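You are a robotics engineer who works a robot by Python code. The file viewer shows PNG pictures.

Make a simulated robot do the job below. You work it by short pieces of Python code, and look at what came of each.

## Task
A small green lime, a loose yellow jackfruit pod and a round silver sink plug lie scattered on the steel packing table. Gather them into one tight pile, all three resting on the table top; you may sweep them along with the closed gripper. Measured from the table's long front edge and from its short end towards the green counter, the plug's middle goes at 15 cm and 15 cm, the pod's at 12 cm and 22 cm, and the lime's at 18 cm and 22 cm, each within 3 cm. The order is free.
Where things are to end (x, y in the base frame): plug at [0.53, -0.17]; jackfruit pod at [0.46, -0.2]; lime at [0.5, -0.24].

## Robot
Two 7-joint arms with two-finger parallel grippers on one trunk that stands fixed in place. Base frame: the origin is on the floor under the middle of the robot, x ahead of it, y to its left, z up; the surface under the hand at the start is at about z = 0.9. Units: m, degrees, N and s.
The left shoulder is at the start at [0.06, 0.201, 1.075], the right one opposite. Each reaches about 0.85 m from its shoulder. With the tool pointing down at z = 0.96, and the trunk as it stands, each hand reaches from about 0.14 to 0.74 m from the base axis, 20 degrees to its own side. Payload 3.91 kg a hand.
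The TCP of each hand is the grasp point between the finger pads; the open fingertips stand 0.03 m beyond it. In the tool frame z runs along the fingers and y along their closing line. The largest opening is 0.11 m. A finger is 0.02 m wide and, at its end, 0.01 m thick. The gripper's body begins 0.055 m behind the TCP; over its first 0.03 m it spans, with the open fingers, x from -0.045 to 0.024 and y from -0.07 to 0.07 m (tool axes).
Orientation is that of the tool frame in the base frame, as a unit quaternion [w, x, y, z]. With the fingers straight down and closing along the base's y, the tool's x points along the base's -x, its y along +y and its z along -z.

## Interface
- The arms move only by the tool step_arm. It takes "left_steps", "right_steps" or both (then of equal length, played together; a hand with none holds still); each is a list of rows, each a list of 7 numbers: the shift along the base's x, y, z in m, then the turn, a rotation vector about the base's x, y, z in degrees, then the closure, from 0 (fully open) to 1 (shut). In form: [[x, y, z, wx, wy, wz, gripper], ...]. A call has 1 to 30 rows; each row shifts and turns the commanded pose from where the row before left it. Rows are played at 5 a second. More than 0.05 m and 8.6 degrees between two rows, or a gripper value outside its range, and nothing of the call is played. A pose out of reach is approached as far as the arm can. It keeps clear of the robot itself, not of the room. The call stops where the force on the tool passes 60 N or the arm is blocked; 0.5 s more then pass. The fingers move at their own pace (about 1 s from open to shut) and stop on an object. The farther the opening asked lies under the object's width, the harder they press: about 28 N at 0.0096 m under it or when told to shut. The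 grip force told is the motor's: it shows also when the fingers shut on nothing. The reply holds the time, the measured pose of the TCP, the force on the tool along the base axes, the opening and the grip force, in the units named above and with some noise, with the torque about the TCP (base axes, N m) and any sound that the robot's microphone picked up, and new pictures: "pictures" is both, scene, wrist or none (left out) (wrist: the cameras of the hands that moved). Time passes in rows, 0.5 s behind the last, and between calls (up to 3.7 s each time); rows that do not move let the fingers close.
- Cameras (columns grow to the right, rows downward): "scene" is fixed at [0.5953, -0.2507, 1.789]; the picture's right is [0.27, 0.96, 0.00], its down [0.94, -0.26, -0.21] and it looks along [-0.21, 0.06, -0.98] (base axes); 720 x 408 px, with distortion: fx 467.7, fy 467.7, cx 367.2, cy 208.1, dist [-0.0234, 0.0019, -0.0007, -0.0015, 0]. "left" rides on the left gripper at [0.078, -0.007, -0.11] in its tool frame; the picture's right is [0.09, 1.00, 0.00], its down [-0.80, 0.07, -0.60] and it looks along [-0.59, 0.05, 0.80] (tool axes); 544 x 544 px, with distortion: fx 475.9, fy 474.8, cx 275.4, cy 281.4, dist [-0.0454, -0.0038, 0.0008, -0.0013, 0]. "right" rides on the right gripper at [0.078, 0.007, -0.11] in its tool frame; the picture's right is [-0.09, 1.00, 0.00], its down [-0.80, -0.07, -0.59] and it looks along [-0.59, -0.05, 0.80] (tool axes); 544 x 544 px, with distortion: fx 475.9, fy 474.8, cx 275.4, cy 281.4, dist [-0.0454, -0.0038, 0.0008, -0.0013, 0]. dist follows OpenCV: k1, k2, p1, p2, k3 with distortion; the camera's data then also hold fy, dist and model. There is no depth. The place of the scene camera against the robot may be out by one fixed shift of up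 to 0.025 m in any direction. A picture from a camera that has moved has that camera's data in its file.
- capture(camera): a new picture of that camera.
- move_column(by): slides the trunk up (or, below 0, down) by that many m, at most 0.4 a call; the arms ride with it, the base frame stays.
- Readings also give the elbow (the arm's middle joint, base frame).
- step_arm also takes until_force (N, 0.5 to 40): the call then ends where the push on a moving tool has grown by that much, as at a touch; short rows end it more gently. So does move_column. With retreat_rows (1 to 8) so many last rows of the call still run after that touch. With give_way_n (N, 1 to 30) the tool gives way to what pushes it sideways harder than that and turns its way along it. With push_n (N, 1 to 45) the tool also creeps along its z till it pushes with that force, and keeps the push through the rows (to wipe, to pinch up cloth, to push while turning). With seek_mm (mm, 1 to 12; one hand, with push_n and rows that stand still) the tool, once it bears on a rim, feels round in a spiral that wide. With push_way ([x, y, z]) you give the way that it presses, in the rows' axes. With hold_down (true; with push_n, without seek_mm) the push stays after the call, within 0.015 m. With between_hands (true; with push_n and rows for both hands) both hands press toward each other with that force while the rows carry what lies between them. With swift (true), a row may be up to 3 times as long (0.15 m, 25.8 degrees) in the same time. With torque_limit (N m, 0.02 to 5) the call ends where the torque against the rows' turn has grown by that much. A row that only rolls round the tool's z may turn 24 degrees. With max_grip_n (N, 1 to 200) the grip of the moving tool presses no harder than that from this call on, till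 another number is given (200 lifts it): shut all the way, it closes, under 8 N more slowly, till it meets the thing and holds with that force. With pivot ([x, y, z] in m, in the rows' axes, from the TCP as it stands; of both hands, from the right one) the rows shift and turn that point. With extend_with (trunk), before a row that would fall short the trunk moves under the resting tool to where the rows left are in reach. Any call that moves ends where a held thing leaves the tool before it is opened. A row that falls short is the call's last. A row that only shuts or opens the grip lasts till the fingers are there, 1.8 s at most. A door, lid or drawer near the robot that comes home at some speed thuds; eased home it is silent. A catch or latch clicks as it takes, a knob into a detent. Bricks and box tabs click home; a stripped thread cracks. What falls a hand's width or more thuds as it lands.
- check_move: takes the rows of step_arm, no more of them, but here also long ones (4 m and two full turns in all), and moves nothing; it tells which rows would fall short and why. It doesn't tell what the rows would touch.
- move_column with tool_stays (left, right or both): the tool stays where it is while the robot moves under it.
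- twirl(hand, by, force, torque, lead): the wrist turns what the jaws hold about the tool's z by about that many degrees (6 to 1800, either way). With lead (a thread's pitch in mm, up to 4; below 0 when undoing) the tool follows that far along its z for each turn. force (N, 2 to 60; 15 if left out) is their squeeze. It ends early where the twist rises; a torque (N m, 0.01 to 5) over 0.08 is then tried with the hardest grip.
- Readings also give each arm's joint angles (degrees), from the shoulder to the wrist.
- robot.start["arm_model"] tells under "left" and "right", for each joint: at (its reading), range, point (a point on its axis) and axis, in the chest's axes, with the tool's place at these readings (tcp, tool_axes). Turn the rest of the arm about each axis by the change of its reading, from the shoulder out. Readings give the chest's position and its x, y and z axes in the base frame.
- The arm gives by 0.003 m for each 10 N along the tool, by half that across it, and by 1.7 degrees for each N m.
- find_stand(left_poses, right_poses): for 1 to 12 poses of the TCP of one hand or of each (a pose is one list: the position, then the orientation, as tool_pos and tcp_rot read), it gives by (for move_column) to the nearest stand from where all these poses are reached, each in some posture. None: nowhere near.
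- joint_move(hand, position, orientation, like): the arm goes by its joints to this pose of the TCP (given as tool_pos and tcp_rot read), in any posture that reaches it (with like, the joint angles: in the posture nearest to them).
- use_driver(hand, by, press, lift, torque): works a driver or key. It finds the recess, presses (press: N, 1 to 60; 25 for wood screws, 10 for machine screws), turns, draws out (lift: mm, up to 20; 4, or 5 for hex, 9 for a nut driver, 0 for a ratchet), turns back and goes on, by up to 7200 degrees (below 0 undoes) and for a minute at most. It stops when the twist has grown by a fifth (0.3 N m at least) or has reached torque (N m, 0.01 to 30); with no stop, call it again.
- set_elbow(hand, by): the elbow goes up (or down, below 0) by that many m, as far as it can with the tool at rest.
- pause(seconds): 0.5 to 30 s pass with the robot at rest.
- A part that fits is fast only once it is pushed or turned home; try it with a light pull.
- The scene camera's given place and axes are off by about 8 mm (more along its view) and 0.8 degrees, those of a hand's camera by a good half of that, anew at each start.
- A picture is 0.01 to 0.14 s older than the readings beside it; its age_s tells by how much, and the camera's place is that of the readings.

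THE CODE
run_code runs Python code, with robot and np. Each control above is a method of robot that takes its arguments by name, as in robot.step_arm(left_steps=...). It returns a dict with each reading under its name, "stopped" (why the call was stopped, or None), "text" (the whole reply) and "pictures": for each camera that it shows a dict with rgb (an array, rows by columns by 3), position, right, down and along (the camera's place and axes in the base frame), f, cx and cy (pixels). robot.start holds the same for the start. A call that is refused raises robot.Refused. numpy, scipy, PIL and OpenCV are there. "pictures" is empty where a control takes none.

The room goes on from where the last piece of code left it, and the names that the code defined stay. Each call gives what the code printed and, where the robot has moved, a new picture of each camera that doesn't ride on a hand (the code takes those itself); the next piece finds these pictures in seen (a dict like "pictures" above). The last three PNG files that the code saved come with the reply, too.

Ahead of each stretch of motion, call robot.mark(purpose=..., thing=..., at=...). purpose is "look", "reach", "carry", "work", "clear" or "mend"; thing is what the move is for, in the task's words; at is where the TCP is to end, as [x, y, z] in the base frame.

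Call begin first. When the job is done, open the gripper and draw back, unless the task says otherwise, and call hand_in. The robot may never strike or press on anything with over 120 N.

Request:
begin()

```text
The code runs in /workdir/runs/start0.
time: 0.0
left_tool_pos: [0.3768, -0.0171, 1.1504]
left_tcp_rot: [-0.001, 0.0, 1.0, 0.0]
left_force: [0.5, -1.6, 0.1]
left_ft_torque: [0.04, 0.0, 0.0]
left_finger_gap: 0.1099
left_grip_force: 0.1
left_joint angles: [-46.1, 25.7, -3.4, 86.1, -13.2, 82.3, 46.3]
left_elbow: [0.1611, 0.2053, 1.396]
right_tool_pos: [0.3601, -0.3507, 1.1522]
right_tcp_rot: [0.001, 0.001, 1.0, 0.001]
right_force: [-1.2, 0.0, 0.5]
right_ft_torque: [-0.06, -0.03, -0.01]
right_finger_gap: 0.1098
right_grip_force: 0.0
right_joint angles: [25.8, -1.8, 17.1, 95.5, -19.4, 83.4, -6.8]
right_elbow: [0.0478, -0.3136, 1.3935]
trunk travel left (down, up): [-0.519, 0.071]
chest position: [0.0005, -0.0016, 1.0749]
chest axes: [[1.0, 0.0004, -0.0013], [-0.0004, 1.0, 0.0008], [0.0013, -0.0008, 1.0]]
at 0 s; pictures: scene
```

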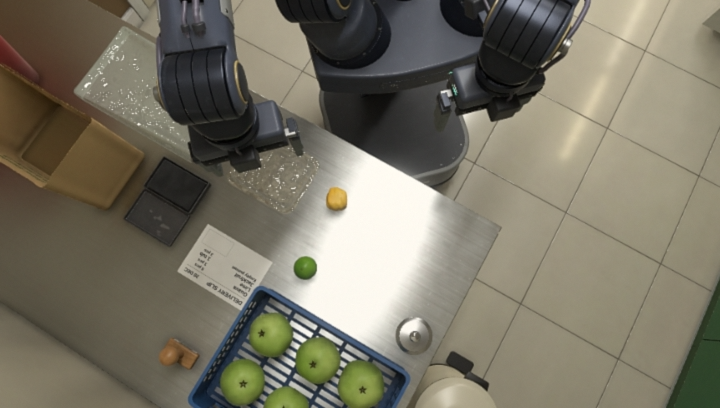

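```python
import cv2
from PIL import Image
print(robot.start.keys())
P={}
for c in ['scene','left','right']:
    r=robot.capture(camera=c)
    P[c]=r['pictures'][c]
    print({k:v for k,v in P[c].items() if k!='rgb'})
Image.fromarray(P['scene']['rgb']).resize((1800,1020),Image.LANCZOS).save('scene.png')
Image.fromarray(P['left']['rgb']).resize((1088,1088),Image.LANCZOS).save('left.png')
Image.fromarray(P['right']['rgb']).resize((1088,1088),Image.LANCZOS).save('right.png')
print(robot.start['arm_model'])
```

```text
dict_keys(['stopped', 'text', 'time', 'left_tool_pos', 'left_tcp_rot', 'left_force', 'left_ft_torque', 'left_finger_gap', 'left_grip_force', 'left_joint angles', 'left_elbow', 'right_tool_pos', 'right_tcp_rot', 'right_force', 'right_ft_torque', 'right_finger_gap', 'right_grip_force', 'right_joint angles', 'right_elbow', 'trunk travel left (down, up)', 'chest position', 'chest axes', 'pictures', 'arm_model'])
{'position': array([ 0.5953, -0.2507,  1.789 ]), 'right': array([0.265 , 0.9642, 0.    ]), 'down': array([ 0.9422, -0.2589, -0.2128]), 'along': array([-0.2051,  0.0564, -0.9771]), 'f': 467.7, 'cx': 367.2, 'cy': 208.1, 'fy': 467.7, 'dist': array([-0.0234,  0.0019, -0.0007, -0.0015,  0.    ]), 'model': 'radial', 'age_s': 0.09}
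{'position': array([ 0.299 , -0.0246,  1.2604]), 'right': array([-8.790e-02,  9.962e-01,  6.000e-04]), 'down': array([0.8016, 0.0703, 0.5938]), 'along': array([ 0.5915,  0.0527, -0.8046]), 'f': 475.9, 'cx': 275.4, 'cy': 281.4, 'fy': 474.8, 'dist': array([-0.0454, -0.0038,  0.0008, -0.0013,  0.    ]), 'model': 'radial', 'age_s': 0.091}
{'position': array([ 0.2818, -0.3434,  1.2626]), 'right': array([0.088 , 0.9961, 0.0022]), 'down': array([ 0.8011, -0.0721,  0.5941]), 'along': array([ 0.592 , -0.0505, -0.8043]), 'f': 475.9, 'cx': 275.4, 'cy': 281.4, 'fy': 474.8, 'dist': array([-0.0454, -0.0038,  0.0008, -0.0013,  0.    ]), 'model': 'radial', 'age_s': 0.088}
{'left': {'at': [-46.11, 25.71, -3.42, 86.1, -13.2, 82.32, 46.27], 'range': [[-129.0, 129.0], [-84.0, 118.0], [-147.0, 147.0], [2.0, 152.0], [-164.0, 164.0], [-115.0, 115.0], [-172.0, 172.0]], 'point': [[0.0588, 0.1469, -0.151], [0.0587, 0.2022, 0.0001], [0.089, 0.2039, 0.0969], [0.1599, 0.2077, 0.3226], [0.2284, 0.1362, 0.3094], [0.3738, -0.0157, 0.2814], [0.3739, -0.0158, 0.2114]], 'axis': [[-0.0012, 0.3436, 0.9391], [0.721, 0.6511, -0.2373], [-0.2996, -0.016, -0.954], [0.6825, 0.6951, -0.226], [-0.6856, 0.716, 0.132], [0.7223, 0.6916, 0.0005], [-0.0014, 0.0008, 1.0]], 'slides': [False, False, False, False, False, False, False], 'tcp': [0.3741, -0.0159, 0.0764], 'tool_axes': [[-1.0, -0.0004, -0.0014], [-0.0004, 1.0, -0.0008], [0.0014, -0.0008, -1.0]]}, 'right': {'at': [25.78, -1.84, 17.14, 95.55, -19.38, 83.43, -6.8], 'range': [[-129.0, 129.0], [-84.0, 118.0], [-147.0, 147.0], [2.0, 152.0], [-164.0, 164.0], [-115.0, 115.0], [-172.0, 172.0]], 'point': [[0.0588, -0.1455, -0.1508], [0.0587, -0.2006, 0.0005], [0.0556, -0.2339, 0.0962], [0.0485, -0.3117, 0.3195], [0.147, -0.3236, 0.3083], [0.3563, -0.3489, 0.2844], [0.3564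, -0.3489, 0.2144]], 'axis': [[0.0012, 0.3422, -0.9397], [0.4346, 0.8461, 0.3086], [-0.03, -0.3289, 0.9439], [0.1501, 0.9321, 0.3296], [0.9865, -0.119, -0.1125], [0.1198, 0.9928, -0.0002], [0.0019, -0.0004, -1.0]], 'slides': [False, False, False, False, False, False, False], 'tcp': [0.3567, -0.3489, 0.0794], 'tool_axes': [[-1.0, 0.0013, -0.0019], [0.0013, 1.0, -0.0004], [0.0019, -0.0004, -1.0]]}}
at 0 s; pictures: scene.png, left.png, right.png
```

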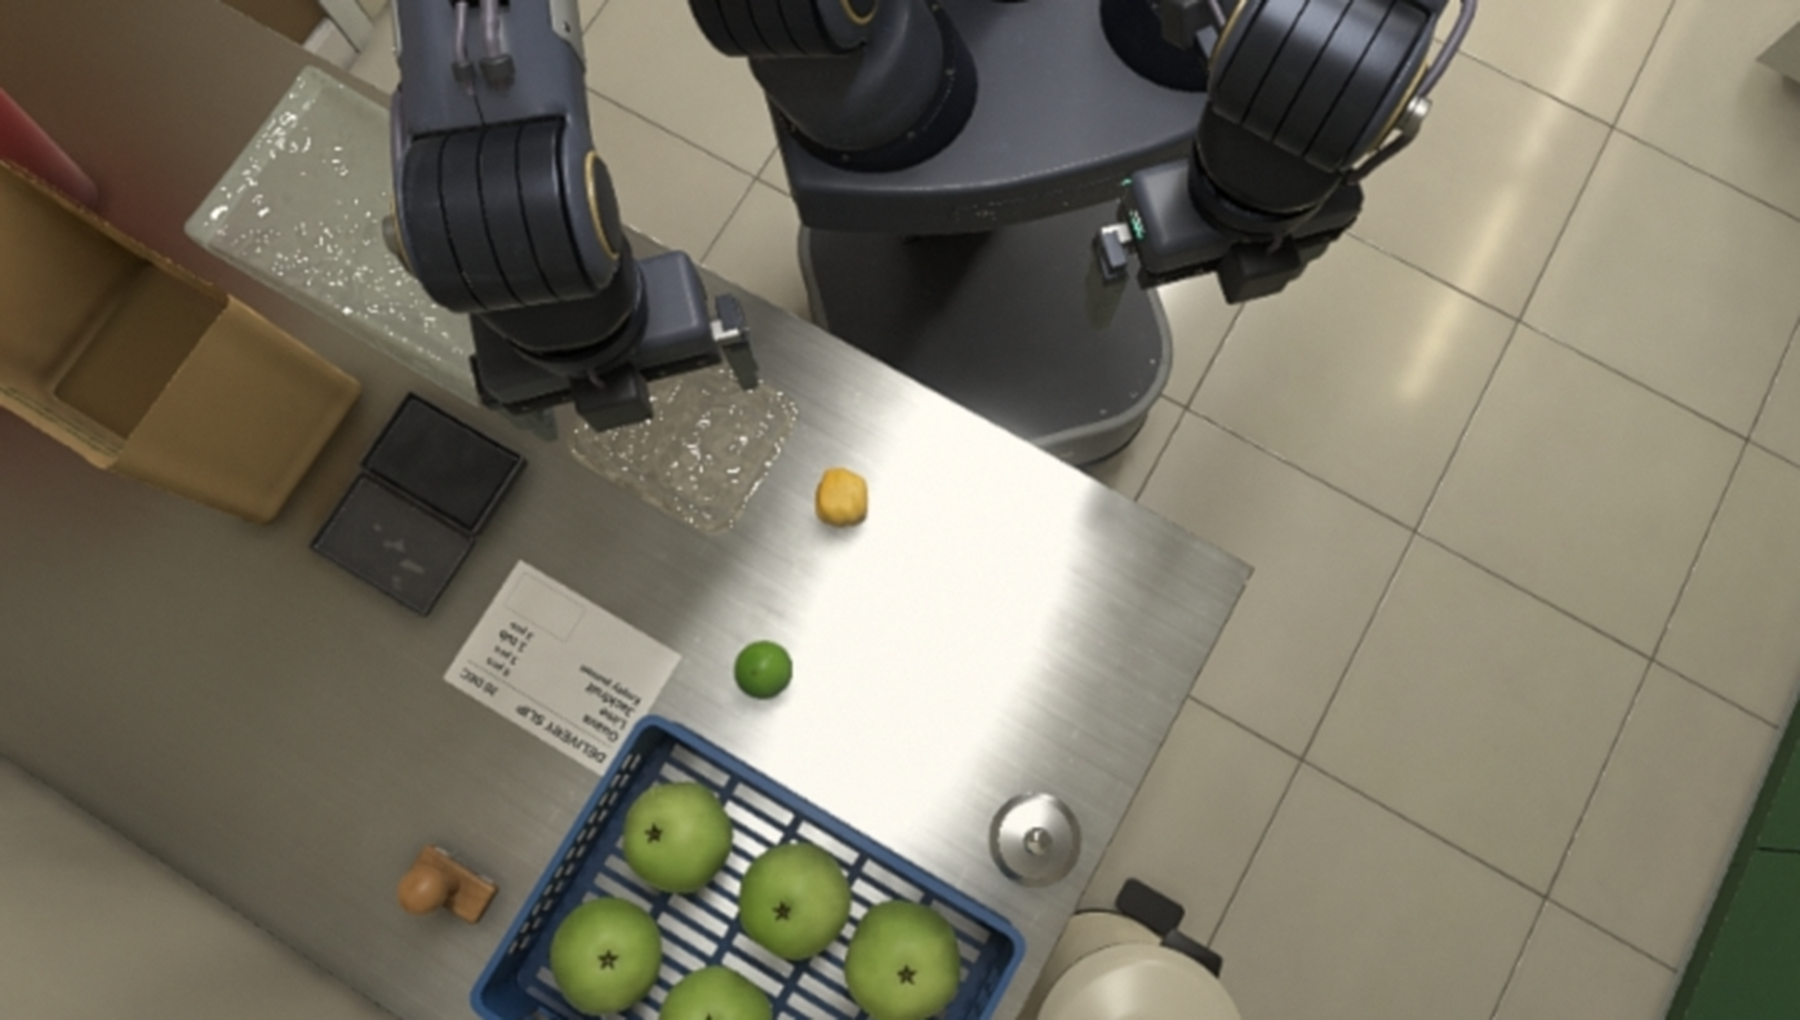

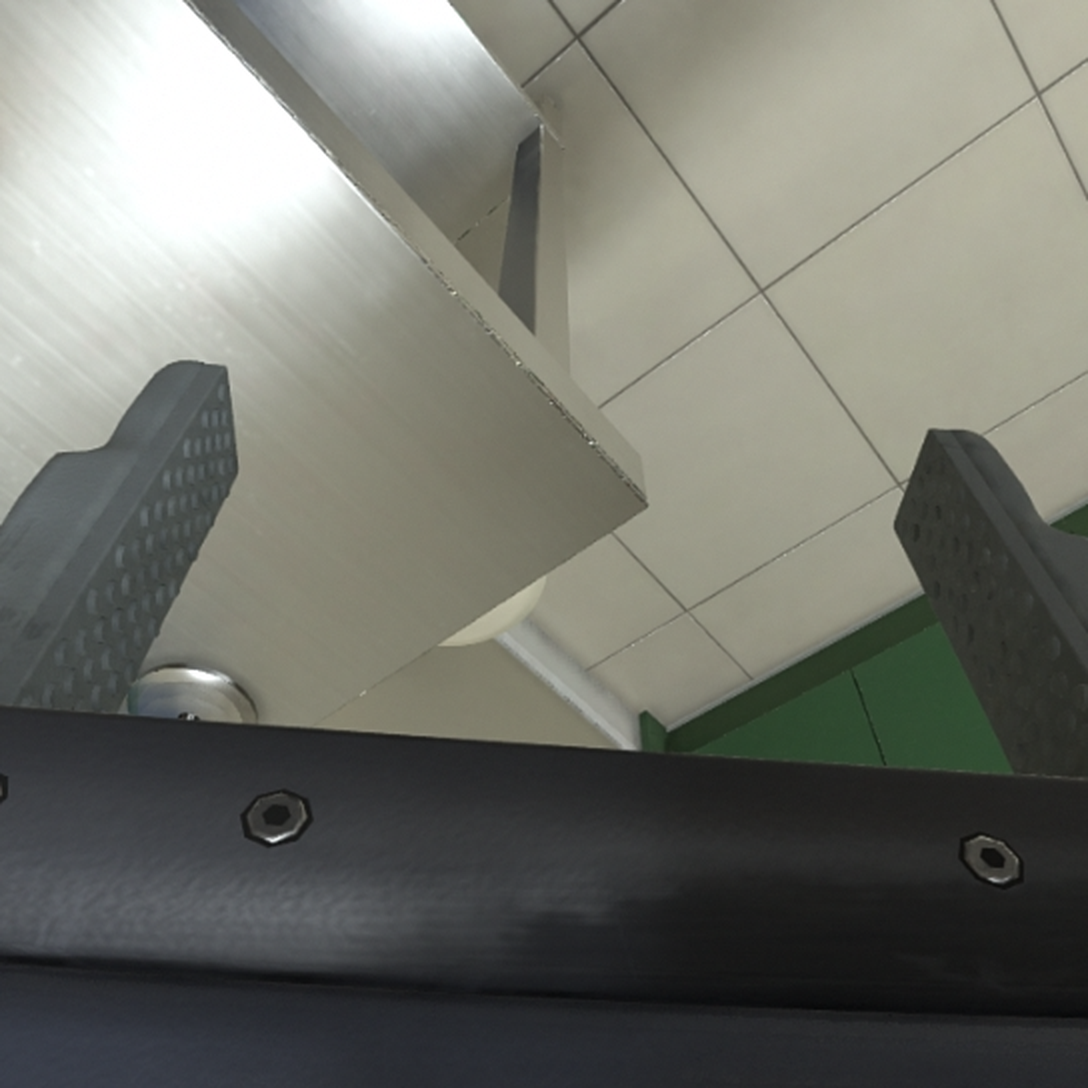

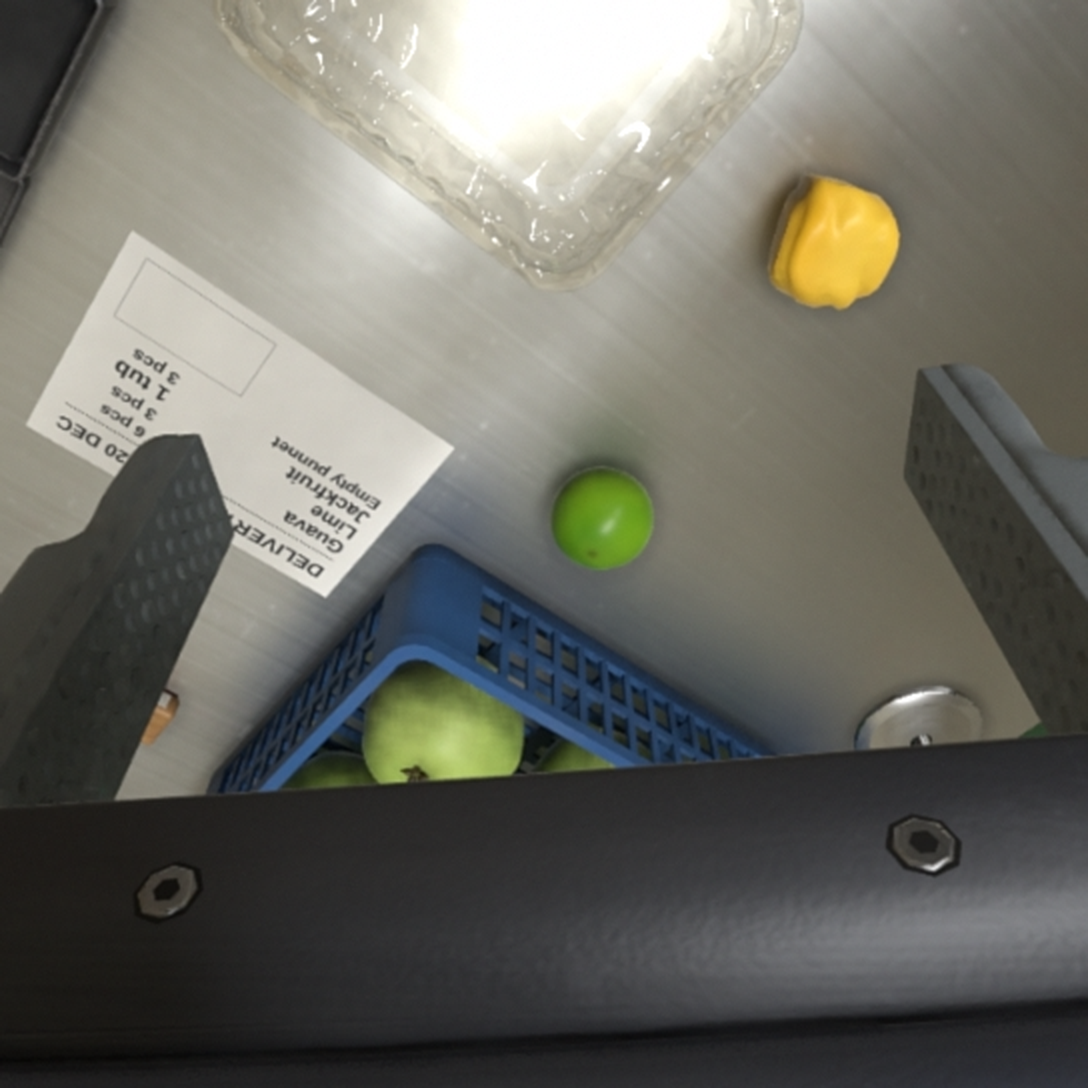

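```python
def ray(p,uv):
    K=np.array([[p['f'],0,p['cx']],[0,p.get('fy',p['f']),p['cy']],[0,0,1]])
    n=cv2.undistortPoints(np.array([[uv]],float),K,np.array(p['dist']))[0,0]
    d=n[0]*np.array(p['right'])+n[1]*np.array(p['down'])+np.array(p['along'])
    return np.array(p['position']),d/np.linalg.norm(d)
def onz(p,uv,z):
    o,d=ray(p,uv); return o+d*(z-o[2])/d[2]
def tri(obs):
    A=np.zeros((3,3));b=np.zeros(3);R=[]
    for p,uv in obs:
        o,d=ray(p,uv);M=np.eye(3)-np.outer(d,d);A+=M;b+=M@o;R.append((o,M))
    x=np.linalg.solve(A,b)
    return x,[round(float(np.linalg.norm(M@(x-o))),4) for o,M in R]
def proj(p,X):
    X=np.atleast_2d(X)-np.array(p['position'])
    c=np.stack([X@np.array(p['right']),X@np.array(p['down']),X@np.array(p['along'])],1)
    K=np.array([[p['f'],0,p['cx']],[0,p.get('fy',p['f']),p['cy']],[0,0,1]])
    return cv2.projectPoints(c,np.zeros(3),np.zeros(3),K,np.array(p['dist']))[0][:,0]
np.set_printoptions(precision=4,suppress=True)
S=lambda u,v:((u+.5)/2.5-.5,(v+.5)/2.5-.5)
H=lambda u,v:((u+.5)/2-.5,(v+.5)/2-.5)
s,l,r=P['scene'],P['left'],P['right']
print('lime',tri([(s,S(763,669)),(r,H(603,518))]))
print('pod',tri([(s,S(842,496)),(r,H(836,242))]))
print('corner',tri([(s,S(1253,569)),(l,H(648,503))]))
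print('slip',tri([(s,S(681,657)),(r,H(454,447))]),tri([(s,S(521,560)),(r,H(133,232))]),tri([(s,S(444,676)),(r,H(26,424))]))
print('plug knob',tri([(s,S(1037,842)),(r,H(921,742)),(l,H(188,720))]),tri([(r,H(921,742)),(l,H(188,720))]))
def crop(p,c,h,name,k=8):
    u,v=map(int,c)
    Image.fromarray(p['rgb']).crop((u-h,v-h,u+h,v+h)).resize((2*h*k,2*h*k),Image.BICUBIC).save(name)
crop(s,(414,336),40,'a.png',10);crop(s,(336,198),30,'b.png',10);crop(l,(96,345),50,'c.png')
```

```text
lime (array([ 0.4938, -0.3397,  0.9463]), [0.001, 0.001])
pod (array([ 0.3875, -0.2548,  0.9501]), [0.0033, 0.0033])
corner (array([0.5156, 0.0355, 0.9166]), [0.001, 0.001])
slip (array([ 0.4669, -0.3975,  0.9274]), [0.0007, 0.0007]) (array([ 0.3675, -0.493 ,  0.9388]), [0.0002, 0.0002]) (array([ 0.4367, -0.564 ,  0.9348]), [0.0015, 0.0015])
plug knob (array([ 0.6651, -0.1804,  0.9202]), [0.0018, 0.0024, 0.0023]) (array([ 0.6702, -0.1801,  0.9164]), [0.0013, 0.0013])
at 0 s; pictures: a.png, b.png, c.png
```

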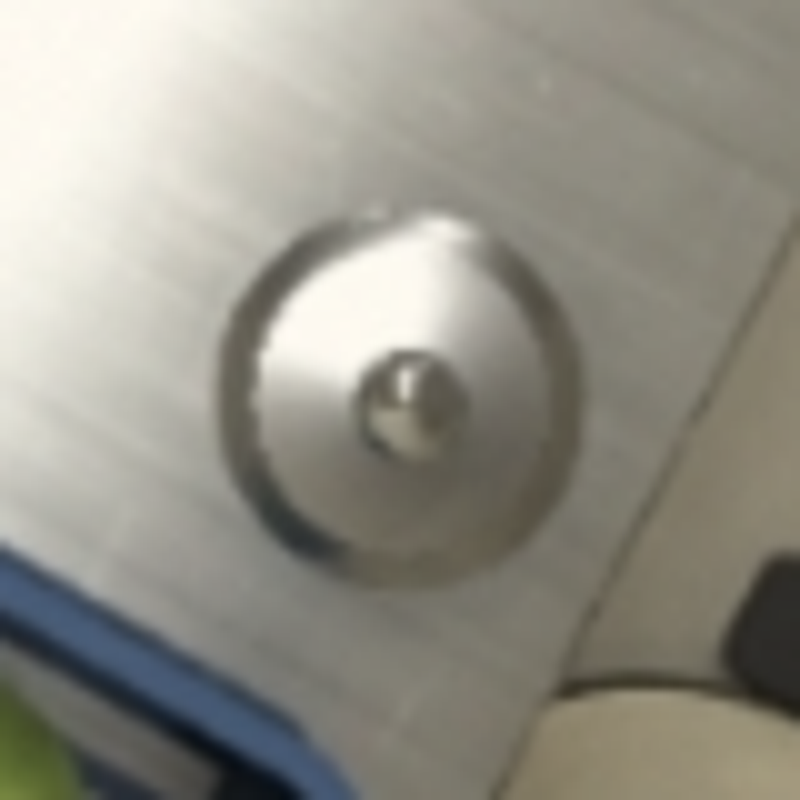

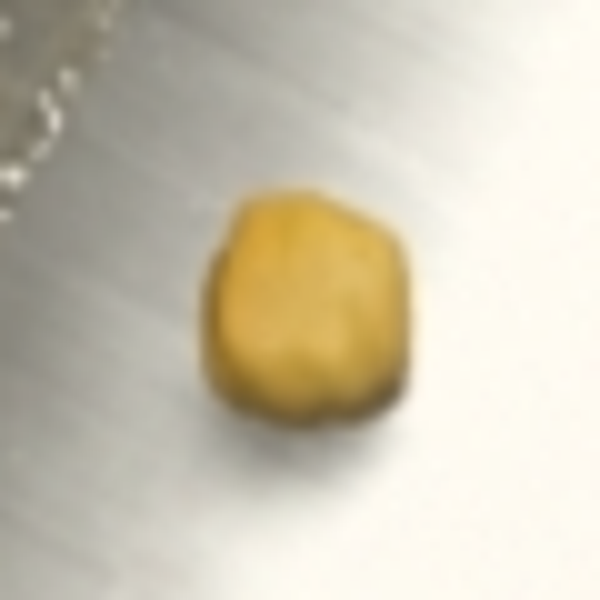

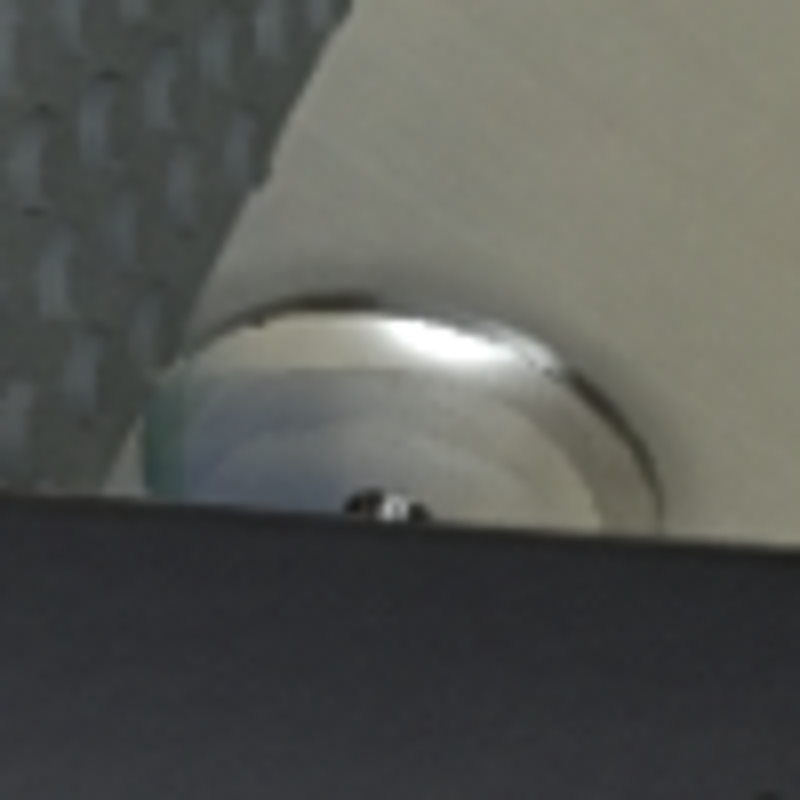

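```python
from scipy.optimize import least_squares
from scipy.spatial.transform import Rotation as Rot
def Rq(q): return Rot.from_quat([q[1],q[2],q[3],q[0]])
st=robot.start
for hand,p in (('left',l),('right',r)):
    T=np.array(st[hand+'_tool_pos']);R=Rq(st[hand+'_tcp_rot'])
    pts=np.array([[x,y,0.03] for y in(-.055,.055) for x in (0.01,-0.01)])
    W=T+R.apply(pts)
    print(hand,proj(p,W)*2+.5,'\nscene',proj(s,W)*2.5+.75)
for z in (0.89,0.9,0.91):
    print(z,'corner',onz(l,H(648,503),z),onz(s,S(1253,569),z))
    for a,b in [((681,657),(454,447)),((521,560),(133,232)),((444,676),(26,424))]:
        print('   slip',onz(r,H(*b),z),onz(s,S(*a),z))
crop(s,(290,140),35,'a.png',12);crop(s,(445,110),35,'b.png',12);crop(r,(418,121),60,'c.png',8)
```

```text
left [[215.4314 361.5976]
 [229.0625 469.2331]
 [891.3269 415.9552]
 [858.2047 516.039 ]] 
scene [[1102.1785  324.8147]
 [1112.0183  354.8503]
 [1272.4828  280.5837]
 [1283.1872  310.0378]]
right [[211.1658 416.8127]
 [244.0454 516.8864]
 [884.1365 364.2774]
 [870.752  471.2456]] 
scene [[557.479  438.3056]
 [564.2008 469.7456]
 [737.7033 391.6236]
 [745.4672 422.5451]]
0.89 corner [0.5328 0.0412 0.89  ] [0.513  0.0432 0.89  ]
   slip [ 0.4877 -0.4044  0.89  ] [ 0.4613 -0.4031  0.89  ]
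   slip [ 0.3805 -0.5153  0.89  ] [ 0.3543 -0.5071  0.89  ]
   slip [ 0.4582 -0.5922  0.89  ] [ 0.4276 -0.582   0.89  ]
0.9 corner [0.5265 0.0394 0.9   ] [0.5139 0.0399 0.9   ]
   slip [ 0.4821 -0.4027  0.9   ] [ 0.4628 -0.4014  0.9   ]
   slip [ 0.3778 -0.5107  0.9   ] [ 0.357  -0.5042  0.9   ]
   slip [ 0.4535 -0.5856  0.9   ] [ 0.4295 -0.5783  0.9   ]
0.91 corner [0.5201 0.0376 0.91  ] [0.5148 0.0366 0.91  ]
   slip [ 0.4766 -0.4011  0.91  ] [ 0.4643 -0.3998  0.91  ]
   slip [ 0.3752 -0.5061  0.91  ] [ 0.3597 -0.5014  0.91  ]
   slip [ 0.4487 -0.5789  0.91  ] [ 0.4313 -0.5747  0.91  ]
at 0 s; pictures: a.png, b.png, c.png
```

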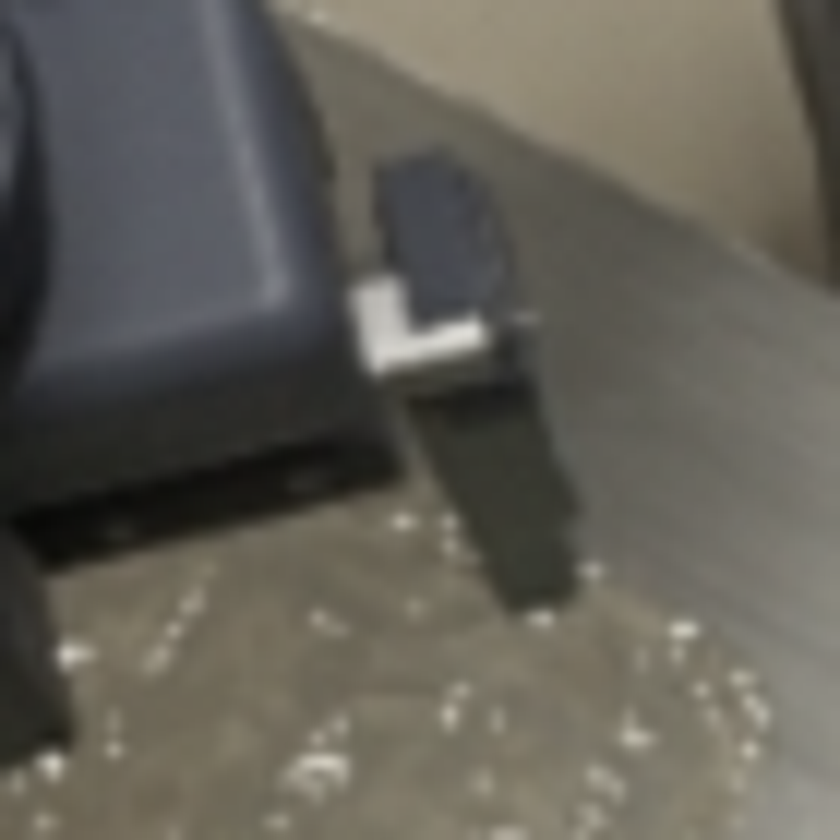

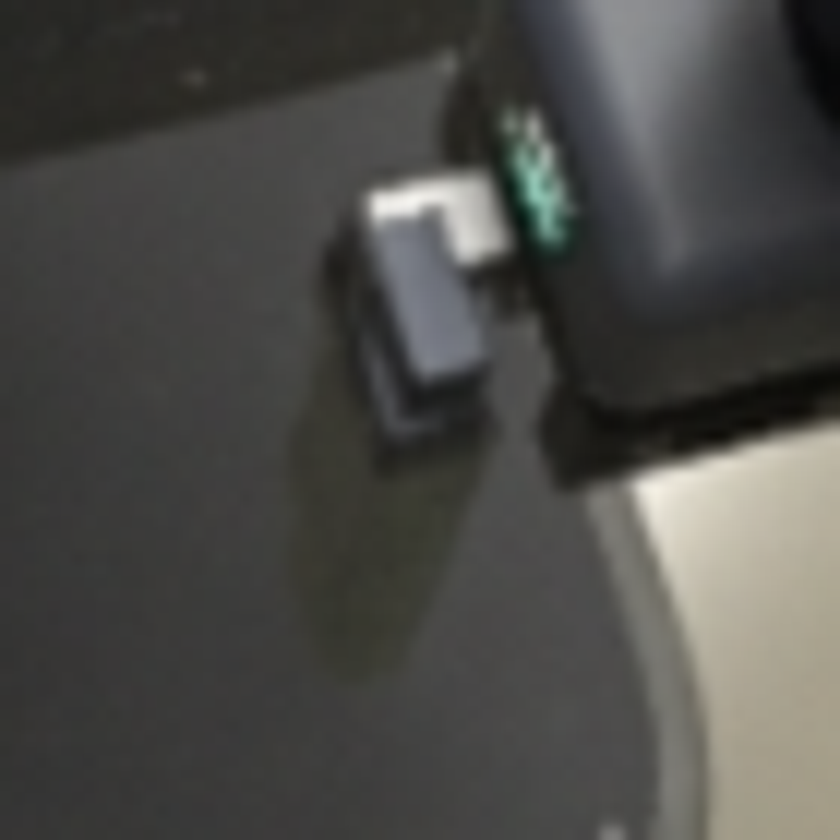

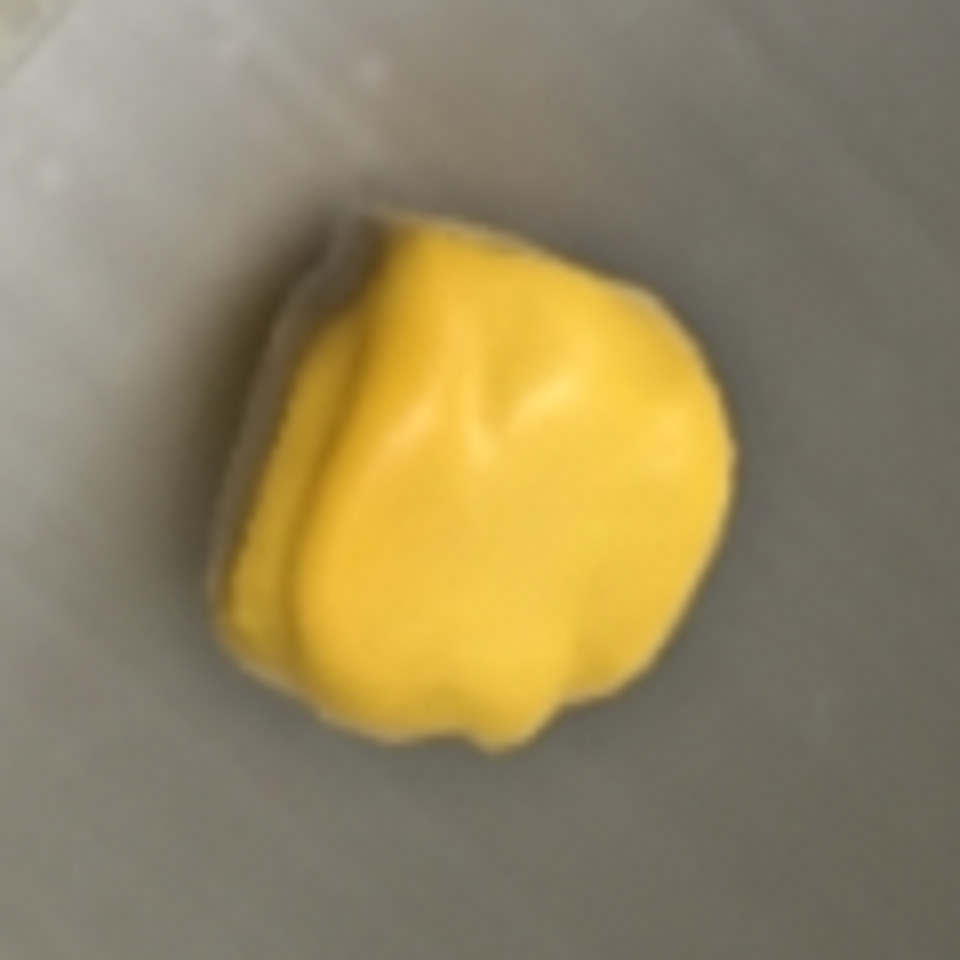

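```python
def adj(p,v):
    q=dict(p);R=Rot.from_rotvec(v[3:6])
    q['position']=np.array(p['position'])+v[:3]
    for k in('right','down','along'): q[k]=R.apply(p[k])
    return q
def toolpt(hand,x): return np.array(st[hand+'_tool_pos'])+Rq(st[hand+'_tcp_rot']).apply(x)
known=[('s',toolpt('right',[-.01,.055,.03]),(297.2,155.5),1.5),('s',toolpt('left',[-.01,-.055,.03]),(410+398/12-.5,75+672/12-.5),1.5),
 ('r',toolpt('right',[0,-.055,.03]),H(216,477),3),('r',toolpt('right',[0,.055,.03]),H(911,421),3),
 ('l',toolpt('left',[0,-.055,.03]),H(232,417),3),('l',toolpt('left',[0,.055,.03]),H(912,477),3)]
known=known[:2]
pts={'corner':([('s',S(1253,569)),('l',H(648,503))],0),
's1':([('s',S(681,657)),('r',H(454,447))],0),'s2':([('s',S(521,560)),('r',H(133,232))],0),'s3':([('s',S(444,676)),('r',H(26,424))],0),
'lime':([('s',S(763,669)),('r',H(603,518))],0.02),'pod':([('s',S(842,496)),('r',H(835,242))],None),
'knob':([('s',S(1037,842)),('r',H(921,742)),('l',H(188,722))],None)}
names=list(pts)
def res(x):
    c={'s':adj(s,x[:6]),'l':adj(l,x[6:12]),'r':adj(r,x[12:18])};zt=x[18];o=[]
    o+=list(x[:3]/.015)+list(x[3:6]/.01)+list(x[6:9]/.003)+list(x[9:12]/.006)+list(x[12:15]/.003)+list(x[15:18]/.006)+[(zt-.9)/.005]
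    for k,X,uv,sg in known: o+=list((proj(c[k],X)[0]-uv)/sg)
    for i,n in enumerate(names):
        X=x[19+3*i:22+3*i]
        for k,uv in pts[n][0]: o+=list((proj(c[k],X)[0]-uv)/(1.5 if n in('knob','pod') else .6))
        if pts[n][1] is not None:o.append((X[2]-zt-pts[n][1])/.001)
    return np.array(o)
x0=np.r_[np.zeros(18),.9,np.concatenate([onz(s,pts[n][0][0][1],.9) for n in names])]
f=least_squares(res,x0);x=f.x
print(f.cost,x[:6],x[6:12],x[12:18],x[18])
for i,n in enumerate(names):print(n,x[19+3*i:22+3*i])
sv=x[:6].copy();s2=adj(s,sv);r2=adj(r,x[12:18])
c0=onz(s2,S(1253,569),.9);e1=onz(s2,S(700,263),.9)-c0;e2=onz(s2,S(1075,905),.9)-c0
e1/=np.linalg.norm(e1);e2/=np.linalg.norm(e2);print(c0,e1,e2,e1@e2)
for n,a,b in(('plug',.15,.15),('pod',.12,.22),('lime',.18,.22)):print(n,c0+a*e2+b*e1)
print('plug rim',[onz(s2,(374+u/10-.5,296+v/10-.5),.905) for u,v in((215,400),(587,400),(400,210),(400,592))])
print('lime dia',np.linalg.norm(onz(s2,S(734,669),.92)-onz(s2,S(792,669),.92)))
print('pod',[onz(r2,(358+u/8-.5,61+v/8-.5),.92) for u,v in((350,205),(650,290),(735,460),(650,670),(490,750),(215,620))])
print('crate',[onz(s2,S(*uv),.98) for uv in((652,712),(1028,935))])
print('crate corner',tri([(s2,S(652,716)),(r2,H(412,645))]))
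print('punnet',[onz(s2,S(*uv),.93) for uv in((800,408),(722,535))],tri([(s2,S(716,533)),(r2,H(555,290))]))
```

```text
7.075042032599827 [ 0.023   0.001   0.0059 -0.0022  0.0038  0.0115] [ 0.0025  0.     -0.0001  0.0005 -0.0031  0.0018] [ 0.002  -0.002  -0.0032  0.0024 -0.0022 -0.0065] 0.9017001813305061
corner [0.5294 0.0398 0.9015]
s1 [ 0.4825 -0.4046  0.9013]
s2 [ 0.3781 -0.51    0.9018]
s3 [ 0.452 -0.584  0.902]
lime [ 0.5111 -0.3434  0.922 ]
pod [ 0.3985 -0.255   0.9285]
knob [ 0.6818 -0.1815  0.9099]
[0.5297 0.0397 0.9   ] [-0.7062 -0.708  -0.    ] [ 0.7081 -0.7061  0.    ] -0.0001487475205562869
plug [ 0.53   -0.1724  0.9   ]
pod [ 0.4593 -0.2008  0.9   ]
lime [ 0.5018 -0.2431  0.9   ]
plug rim [array([ 0.673 , -0.2139,  0.905 ]), array([ 0.6905, -0.1476,  0.905 ]), array([ 0.6488, -0.1716,  0.905 ]), array([ 0.7144, -0.1902,  0.905 ])]
lime dia 0.04329318966539992
pod [array([ 0.3761, -0.2654,  0.92  ]), array([ 0.3856, -0.2387,  0.92  ]), array([ 0.4013, -0.2296,  0.92  ]), array([ 0.4204, -0.2353,  0.92  ]), array([ 0.427 , -0.2496,  0.92  ]), array([ 0.4122, -0.2759,  0.92  ])]
crate [array([ 0.5273, -0.4187,  0.98  ]), array([ 0.7345, -0.2076,  0.98  ])]
crate corner (array([ 0.5293, -0.4217,  0.9744]), [0.0013, 0.0013])
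punnet [array([ 0.3227, -0.2699,  0.93  ]), array([ 0.4054, -0.3504,  0.93  ])] (array([ 0.4042, -0.3538,  0.9357]), [0.0001, 0.0001])
at 0 s; pictures: none, as the robot has not moved
```

```python
from scipy.interpolate import PchipInterpolator
cur=dict(p=np.array(st['right_tool_pos'],float),yaw=0.,g=0.)
G=lambda w:1-w/0.11
def plan(way,yaw=None,g=None,v=0.03,n=None,gspan=(0,1),yspan=(0,1)):
    W=np.vstack([cur['p']]+[np.array(w,float) for w in way])
    d=np.r_[0,np.cumsum(np.linalg.norm(np.diff(W,axis=0),axis=1))]
    f=PchipInterpolator(d/d[-1],W)
    yaw=cur['yaw'] if yaw is None else yaw; g=cur['g'] if g is None else g
    if n is None:n=int(max(3,np.ceil(1.5*d[-1]/v),np.ceil(1.5*abs(yaw-cur['yaw'])/8/(yspan[1]-yspan[0]))))
    t=np.linspace(0,1,n+1);u=3*t**2-2*t**3
    sp=lambda a:np.clip((u-a[0])/(a[1]-a[0]),0,1)
    Pp=f(u);Y=cur['yaw']+(yaw-cur['yaw'])*sp(yspan);Gg=cur['g']+(g-cur['g'])*sp(gspan)
    rows=[[*map(float,Pp[i+1]-Pp[i]),0,0,float(Y[i+1]-Y[i]),float(Gg[i+1])] for i in range(n)]
    return rows
def play(rows,**k):
    o=robot.step_arm(right_steps=rows,**k)
    a=np.array(rows);cur['p']=cur['p']+a[:,:3].sum(0);cur['yaw']+=a[:,5].sum();cur['g']=a[-1,6]
    if o['stopped']:cur['p']=np.array(o['right_tool_pos'],float)
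    print('stopped',o['stopped'],{k:o[k] for k in('time','right_tool_pos','right_tcp_rot','right_force','right_finger_gap','right_grip_force')},'cmd',cur)
    return o
def show(o,name='right.png'):
    p=o['pictures']['right'];Image.fromarray(p['rgb']).resize((1088,1088),Image.LANCZOS).save(name);return p
print(robot.check_move(right_steps=[[.04,.095,-.215,0,0,-15,.3],[.11,-.09,0,0,0,-30,.3],[.17,.163,0,0,0,0,.3],[0,0,.09,0,0,0,.3]])['text'])
tg=[0.3985,-0.255,1.01]
robot.mark(purpose='reach',thing='jackfruit pod',at=[0.3985,-0.255,0.937])
o=play(plan([tg],yaw=-15,g=G(.068),v=.04),pictures='wrist');p1=show(o)
```

```text
every row is in reach
stopped None {'time': 2.9, 'right_tool_pos': [0.3971, -0.2542, 1.0119], 'right_tcp_rot': [-0.002, 0.13, 0.992, -0.001], 'right_force': [0.0, 0.1, -0.8], 'right_finger_gap': 0.0671, 'right_grip_force': 0.2} cmd {'p': array([ 0.3985, -0.255 ,  1.01  ]), 'yaw': np.float64(-15.0), 'g': np.float64(0.3818181818181817)}
at 3 s; pictures: scene, right.png
```

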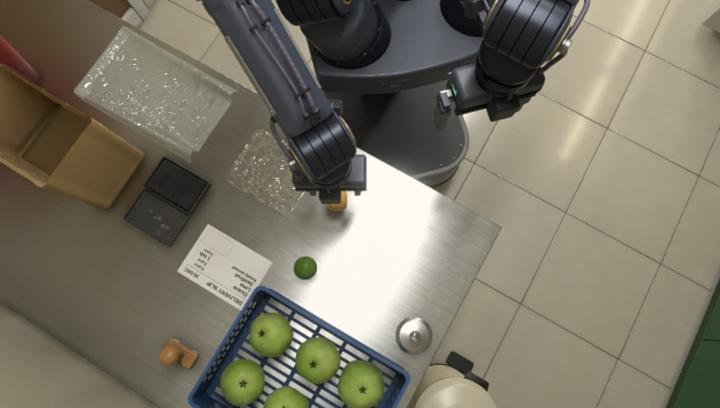

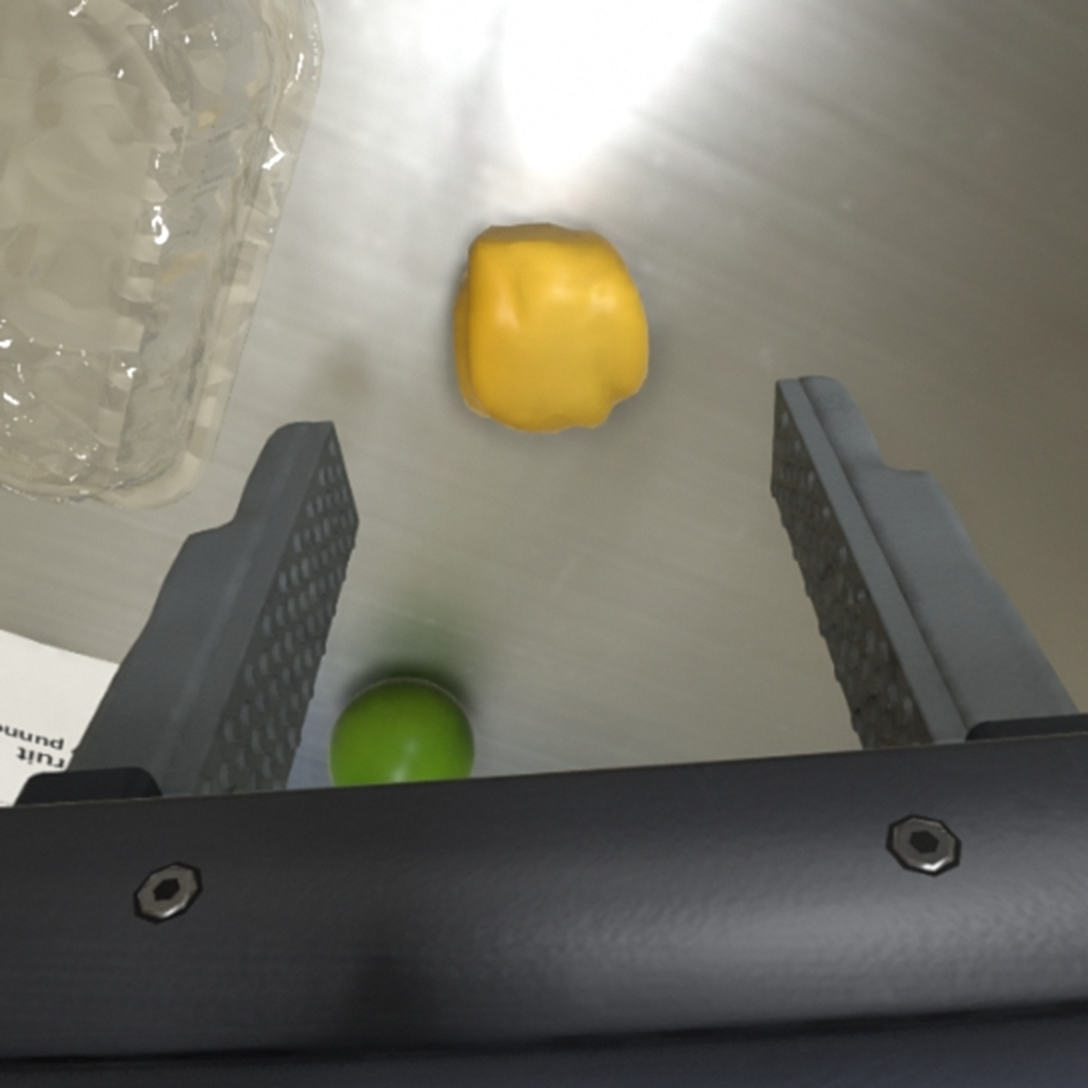

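```python
print('pod',tri([(p1,H(551,328)),(r,H(835,242))]),tri([(p1,H(551,328)),(s2,S(842,496))]))
print('lime',tri([(p1,H(402,750)),(r,H(603,518))]),tri([(p1,H(402,750)),(s2,S(763,669))]))
for z in(.915,.925):print([onz(p1,H(*uv),z) for uv in((454,335),(649,335),(545,224),(550,433))])
print('punnet',onz(p1,H(205,470),.935),onz(p1,H(322,60),.935))
```

```text
pod (array([ 0.3943, -0.254 ,  0.935 ]), [0.0004, 0.0004]) (array([ 0.3981, -0.2553,  0.9261]), [0.0001, 0.0001])
lime (array([ 0.5051, -0.3406,  0.9295]), [0.0001, 0.0001]) (array([ 0.5108, -0.3441,  0.9234]), [0.0002, 0.0002])
[array([ 0.3964, -0.2784,  0.915 ]), array([ 0.4116, -0.2362,  0.915 ]), array([ 0.3797, -0.2499,  0.915 ]), array([ 0.428 , -0.2664,  0.915 ])]
[array([ 0.3929, -0.2759,  0.925 ]), array([ 0.4073, -0.2357,  0.925 ]), array([ 0.3769, -0.2488,  0.925 ]), array([ 0.4229, -0.2645,  0.925 ])]
punnet [ 0.3999 -0.3401  0.935 ] [ 0.3332 -0.2749  0.935 ]
at 3 s; pictures: none, as the robot has not moved
```

```python
robot.mark(purpose='reach',thing='jackfruit pod',at=[0.400,-0.256,0.936])
rows=plan([[0.4005,-0.256,0.9355]],v=.025)+[[0,0,0,0,0,0,1.0]]
o=play(rows,max_grip_n=8,pictures='wrist');p2=show(o);print(o['text'])
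```

```text
stopped None {'time': 7.1, 'right_tool_pos': [0.3983, -0.2548, 0.9381], 'right_tcp_rot': [-0.001, 0.131, 0.991, 0.0], 'right_force': [-1.3, 0.6, 2.1], 'right_finger_gap': 0.0318, 'right_grip_force': 8.1} cmd {'p': array([ 0.4005, -0.256 ,  0.9355]), 'yaw': np.float64(-15.0), 'g': np.float64(1.0)}
time: 7.1
left_tool_pos: [0.376, -0.0167, 1.1488]
left_tcp_rot: [-0.001, 0.0, 1.0, 0.001]
left_force: [0.4, -0.2, 0.1]
left_ft_torque: [0.0, -0.01, 0.0]
left_finger_gap: 0.1099
left_grip_force: 0.1
left_joint angles: [-46.2, 25.7, -3.4, 86.2, -13.2, 82.3, 46.4]
left_elbow: [0.1596, 0.2076, 1.3961]
right_tool_pos: [0.3983, -0.2548, 0.9381]
right_tcp_rot: [-0.001, 0.131, 0.991, 0.0]
right_force: [-1.3, 0.6, 2.1]
right_ft_torque: [-0.03, 0.03, -0.02]
right_finger_gap: 0.0318
right_grip_force: 8.1
right_joint angles: [16.9, 22.7, 15.2, 115.4, -36.1, 47.6, 38.0]
right_elbow: [0.1856, -0.3444, 1.3544]
right joints allow a turn about the tool's z of: [200.0, -230.0]
trunk travel left (down, up): [-0.519, 0.071]
chest position: [0.0007, -0.0016, 1.075]
chest axes: [[1.0, 0.0, -0.0014], [0.0, 1.0, 0.0007], [0.0014, -0.0007, 1.0]]
at 7 s; pictures: scene, right.png
```

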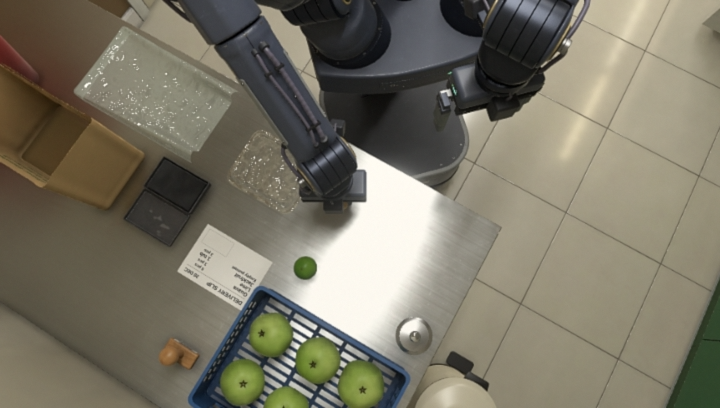

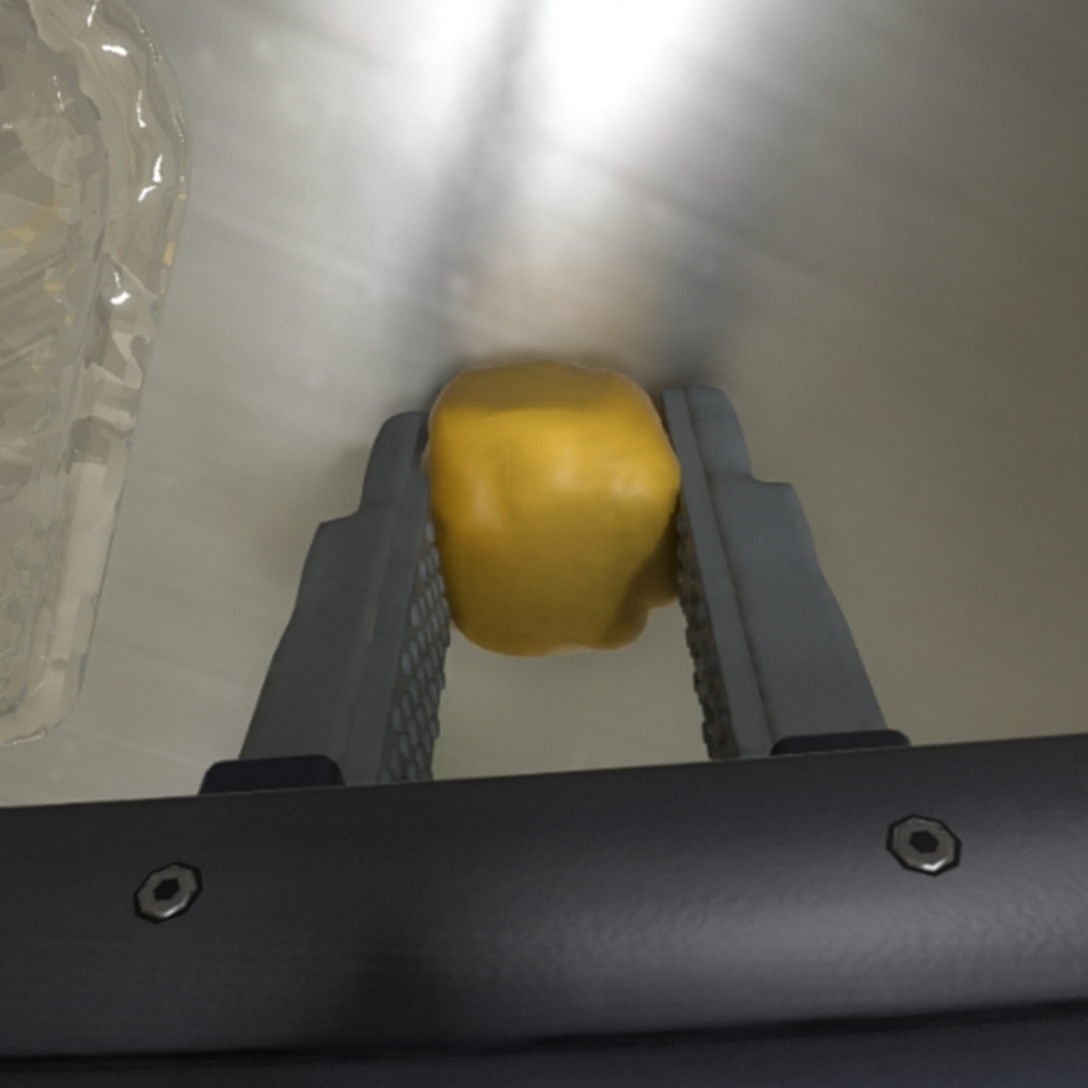

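```python
robot.mark(purpose='carry',thing='jackfruit pod',at=[0.462,-0.199,0.937])
o=play(plan([[0.407,-0.250,0.957],[0.432,-0.228,0.968],[0.458,-0.205,0.957],[0.4635,-0.200,0.935]],v=.02),pictures='wrist');p3=show(o)
```

```text
stopped None {'time': 9.5, 'right_tool_pos': [0.4614, -0.1983, 0.9348], 'right_tcp_rot': [-0.001, 0.13, 0.992, 0.0], 'right_force': [0.4, 0.3, 0.2], 'right_finger_gap': 0.0315, 'right_grip_force': 8.1} cmd {'p': array([ 0.4635, -0.2   ,  0.935 ]), 'yaw': np.float64(-15.0), 'g': np.float64(1.0)}
at 10 s; pictures: scene, right.png
```

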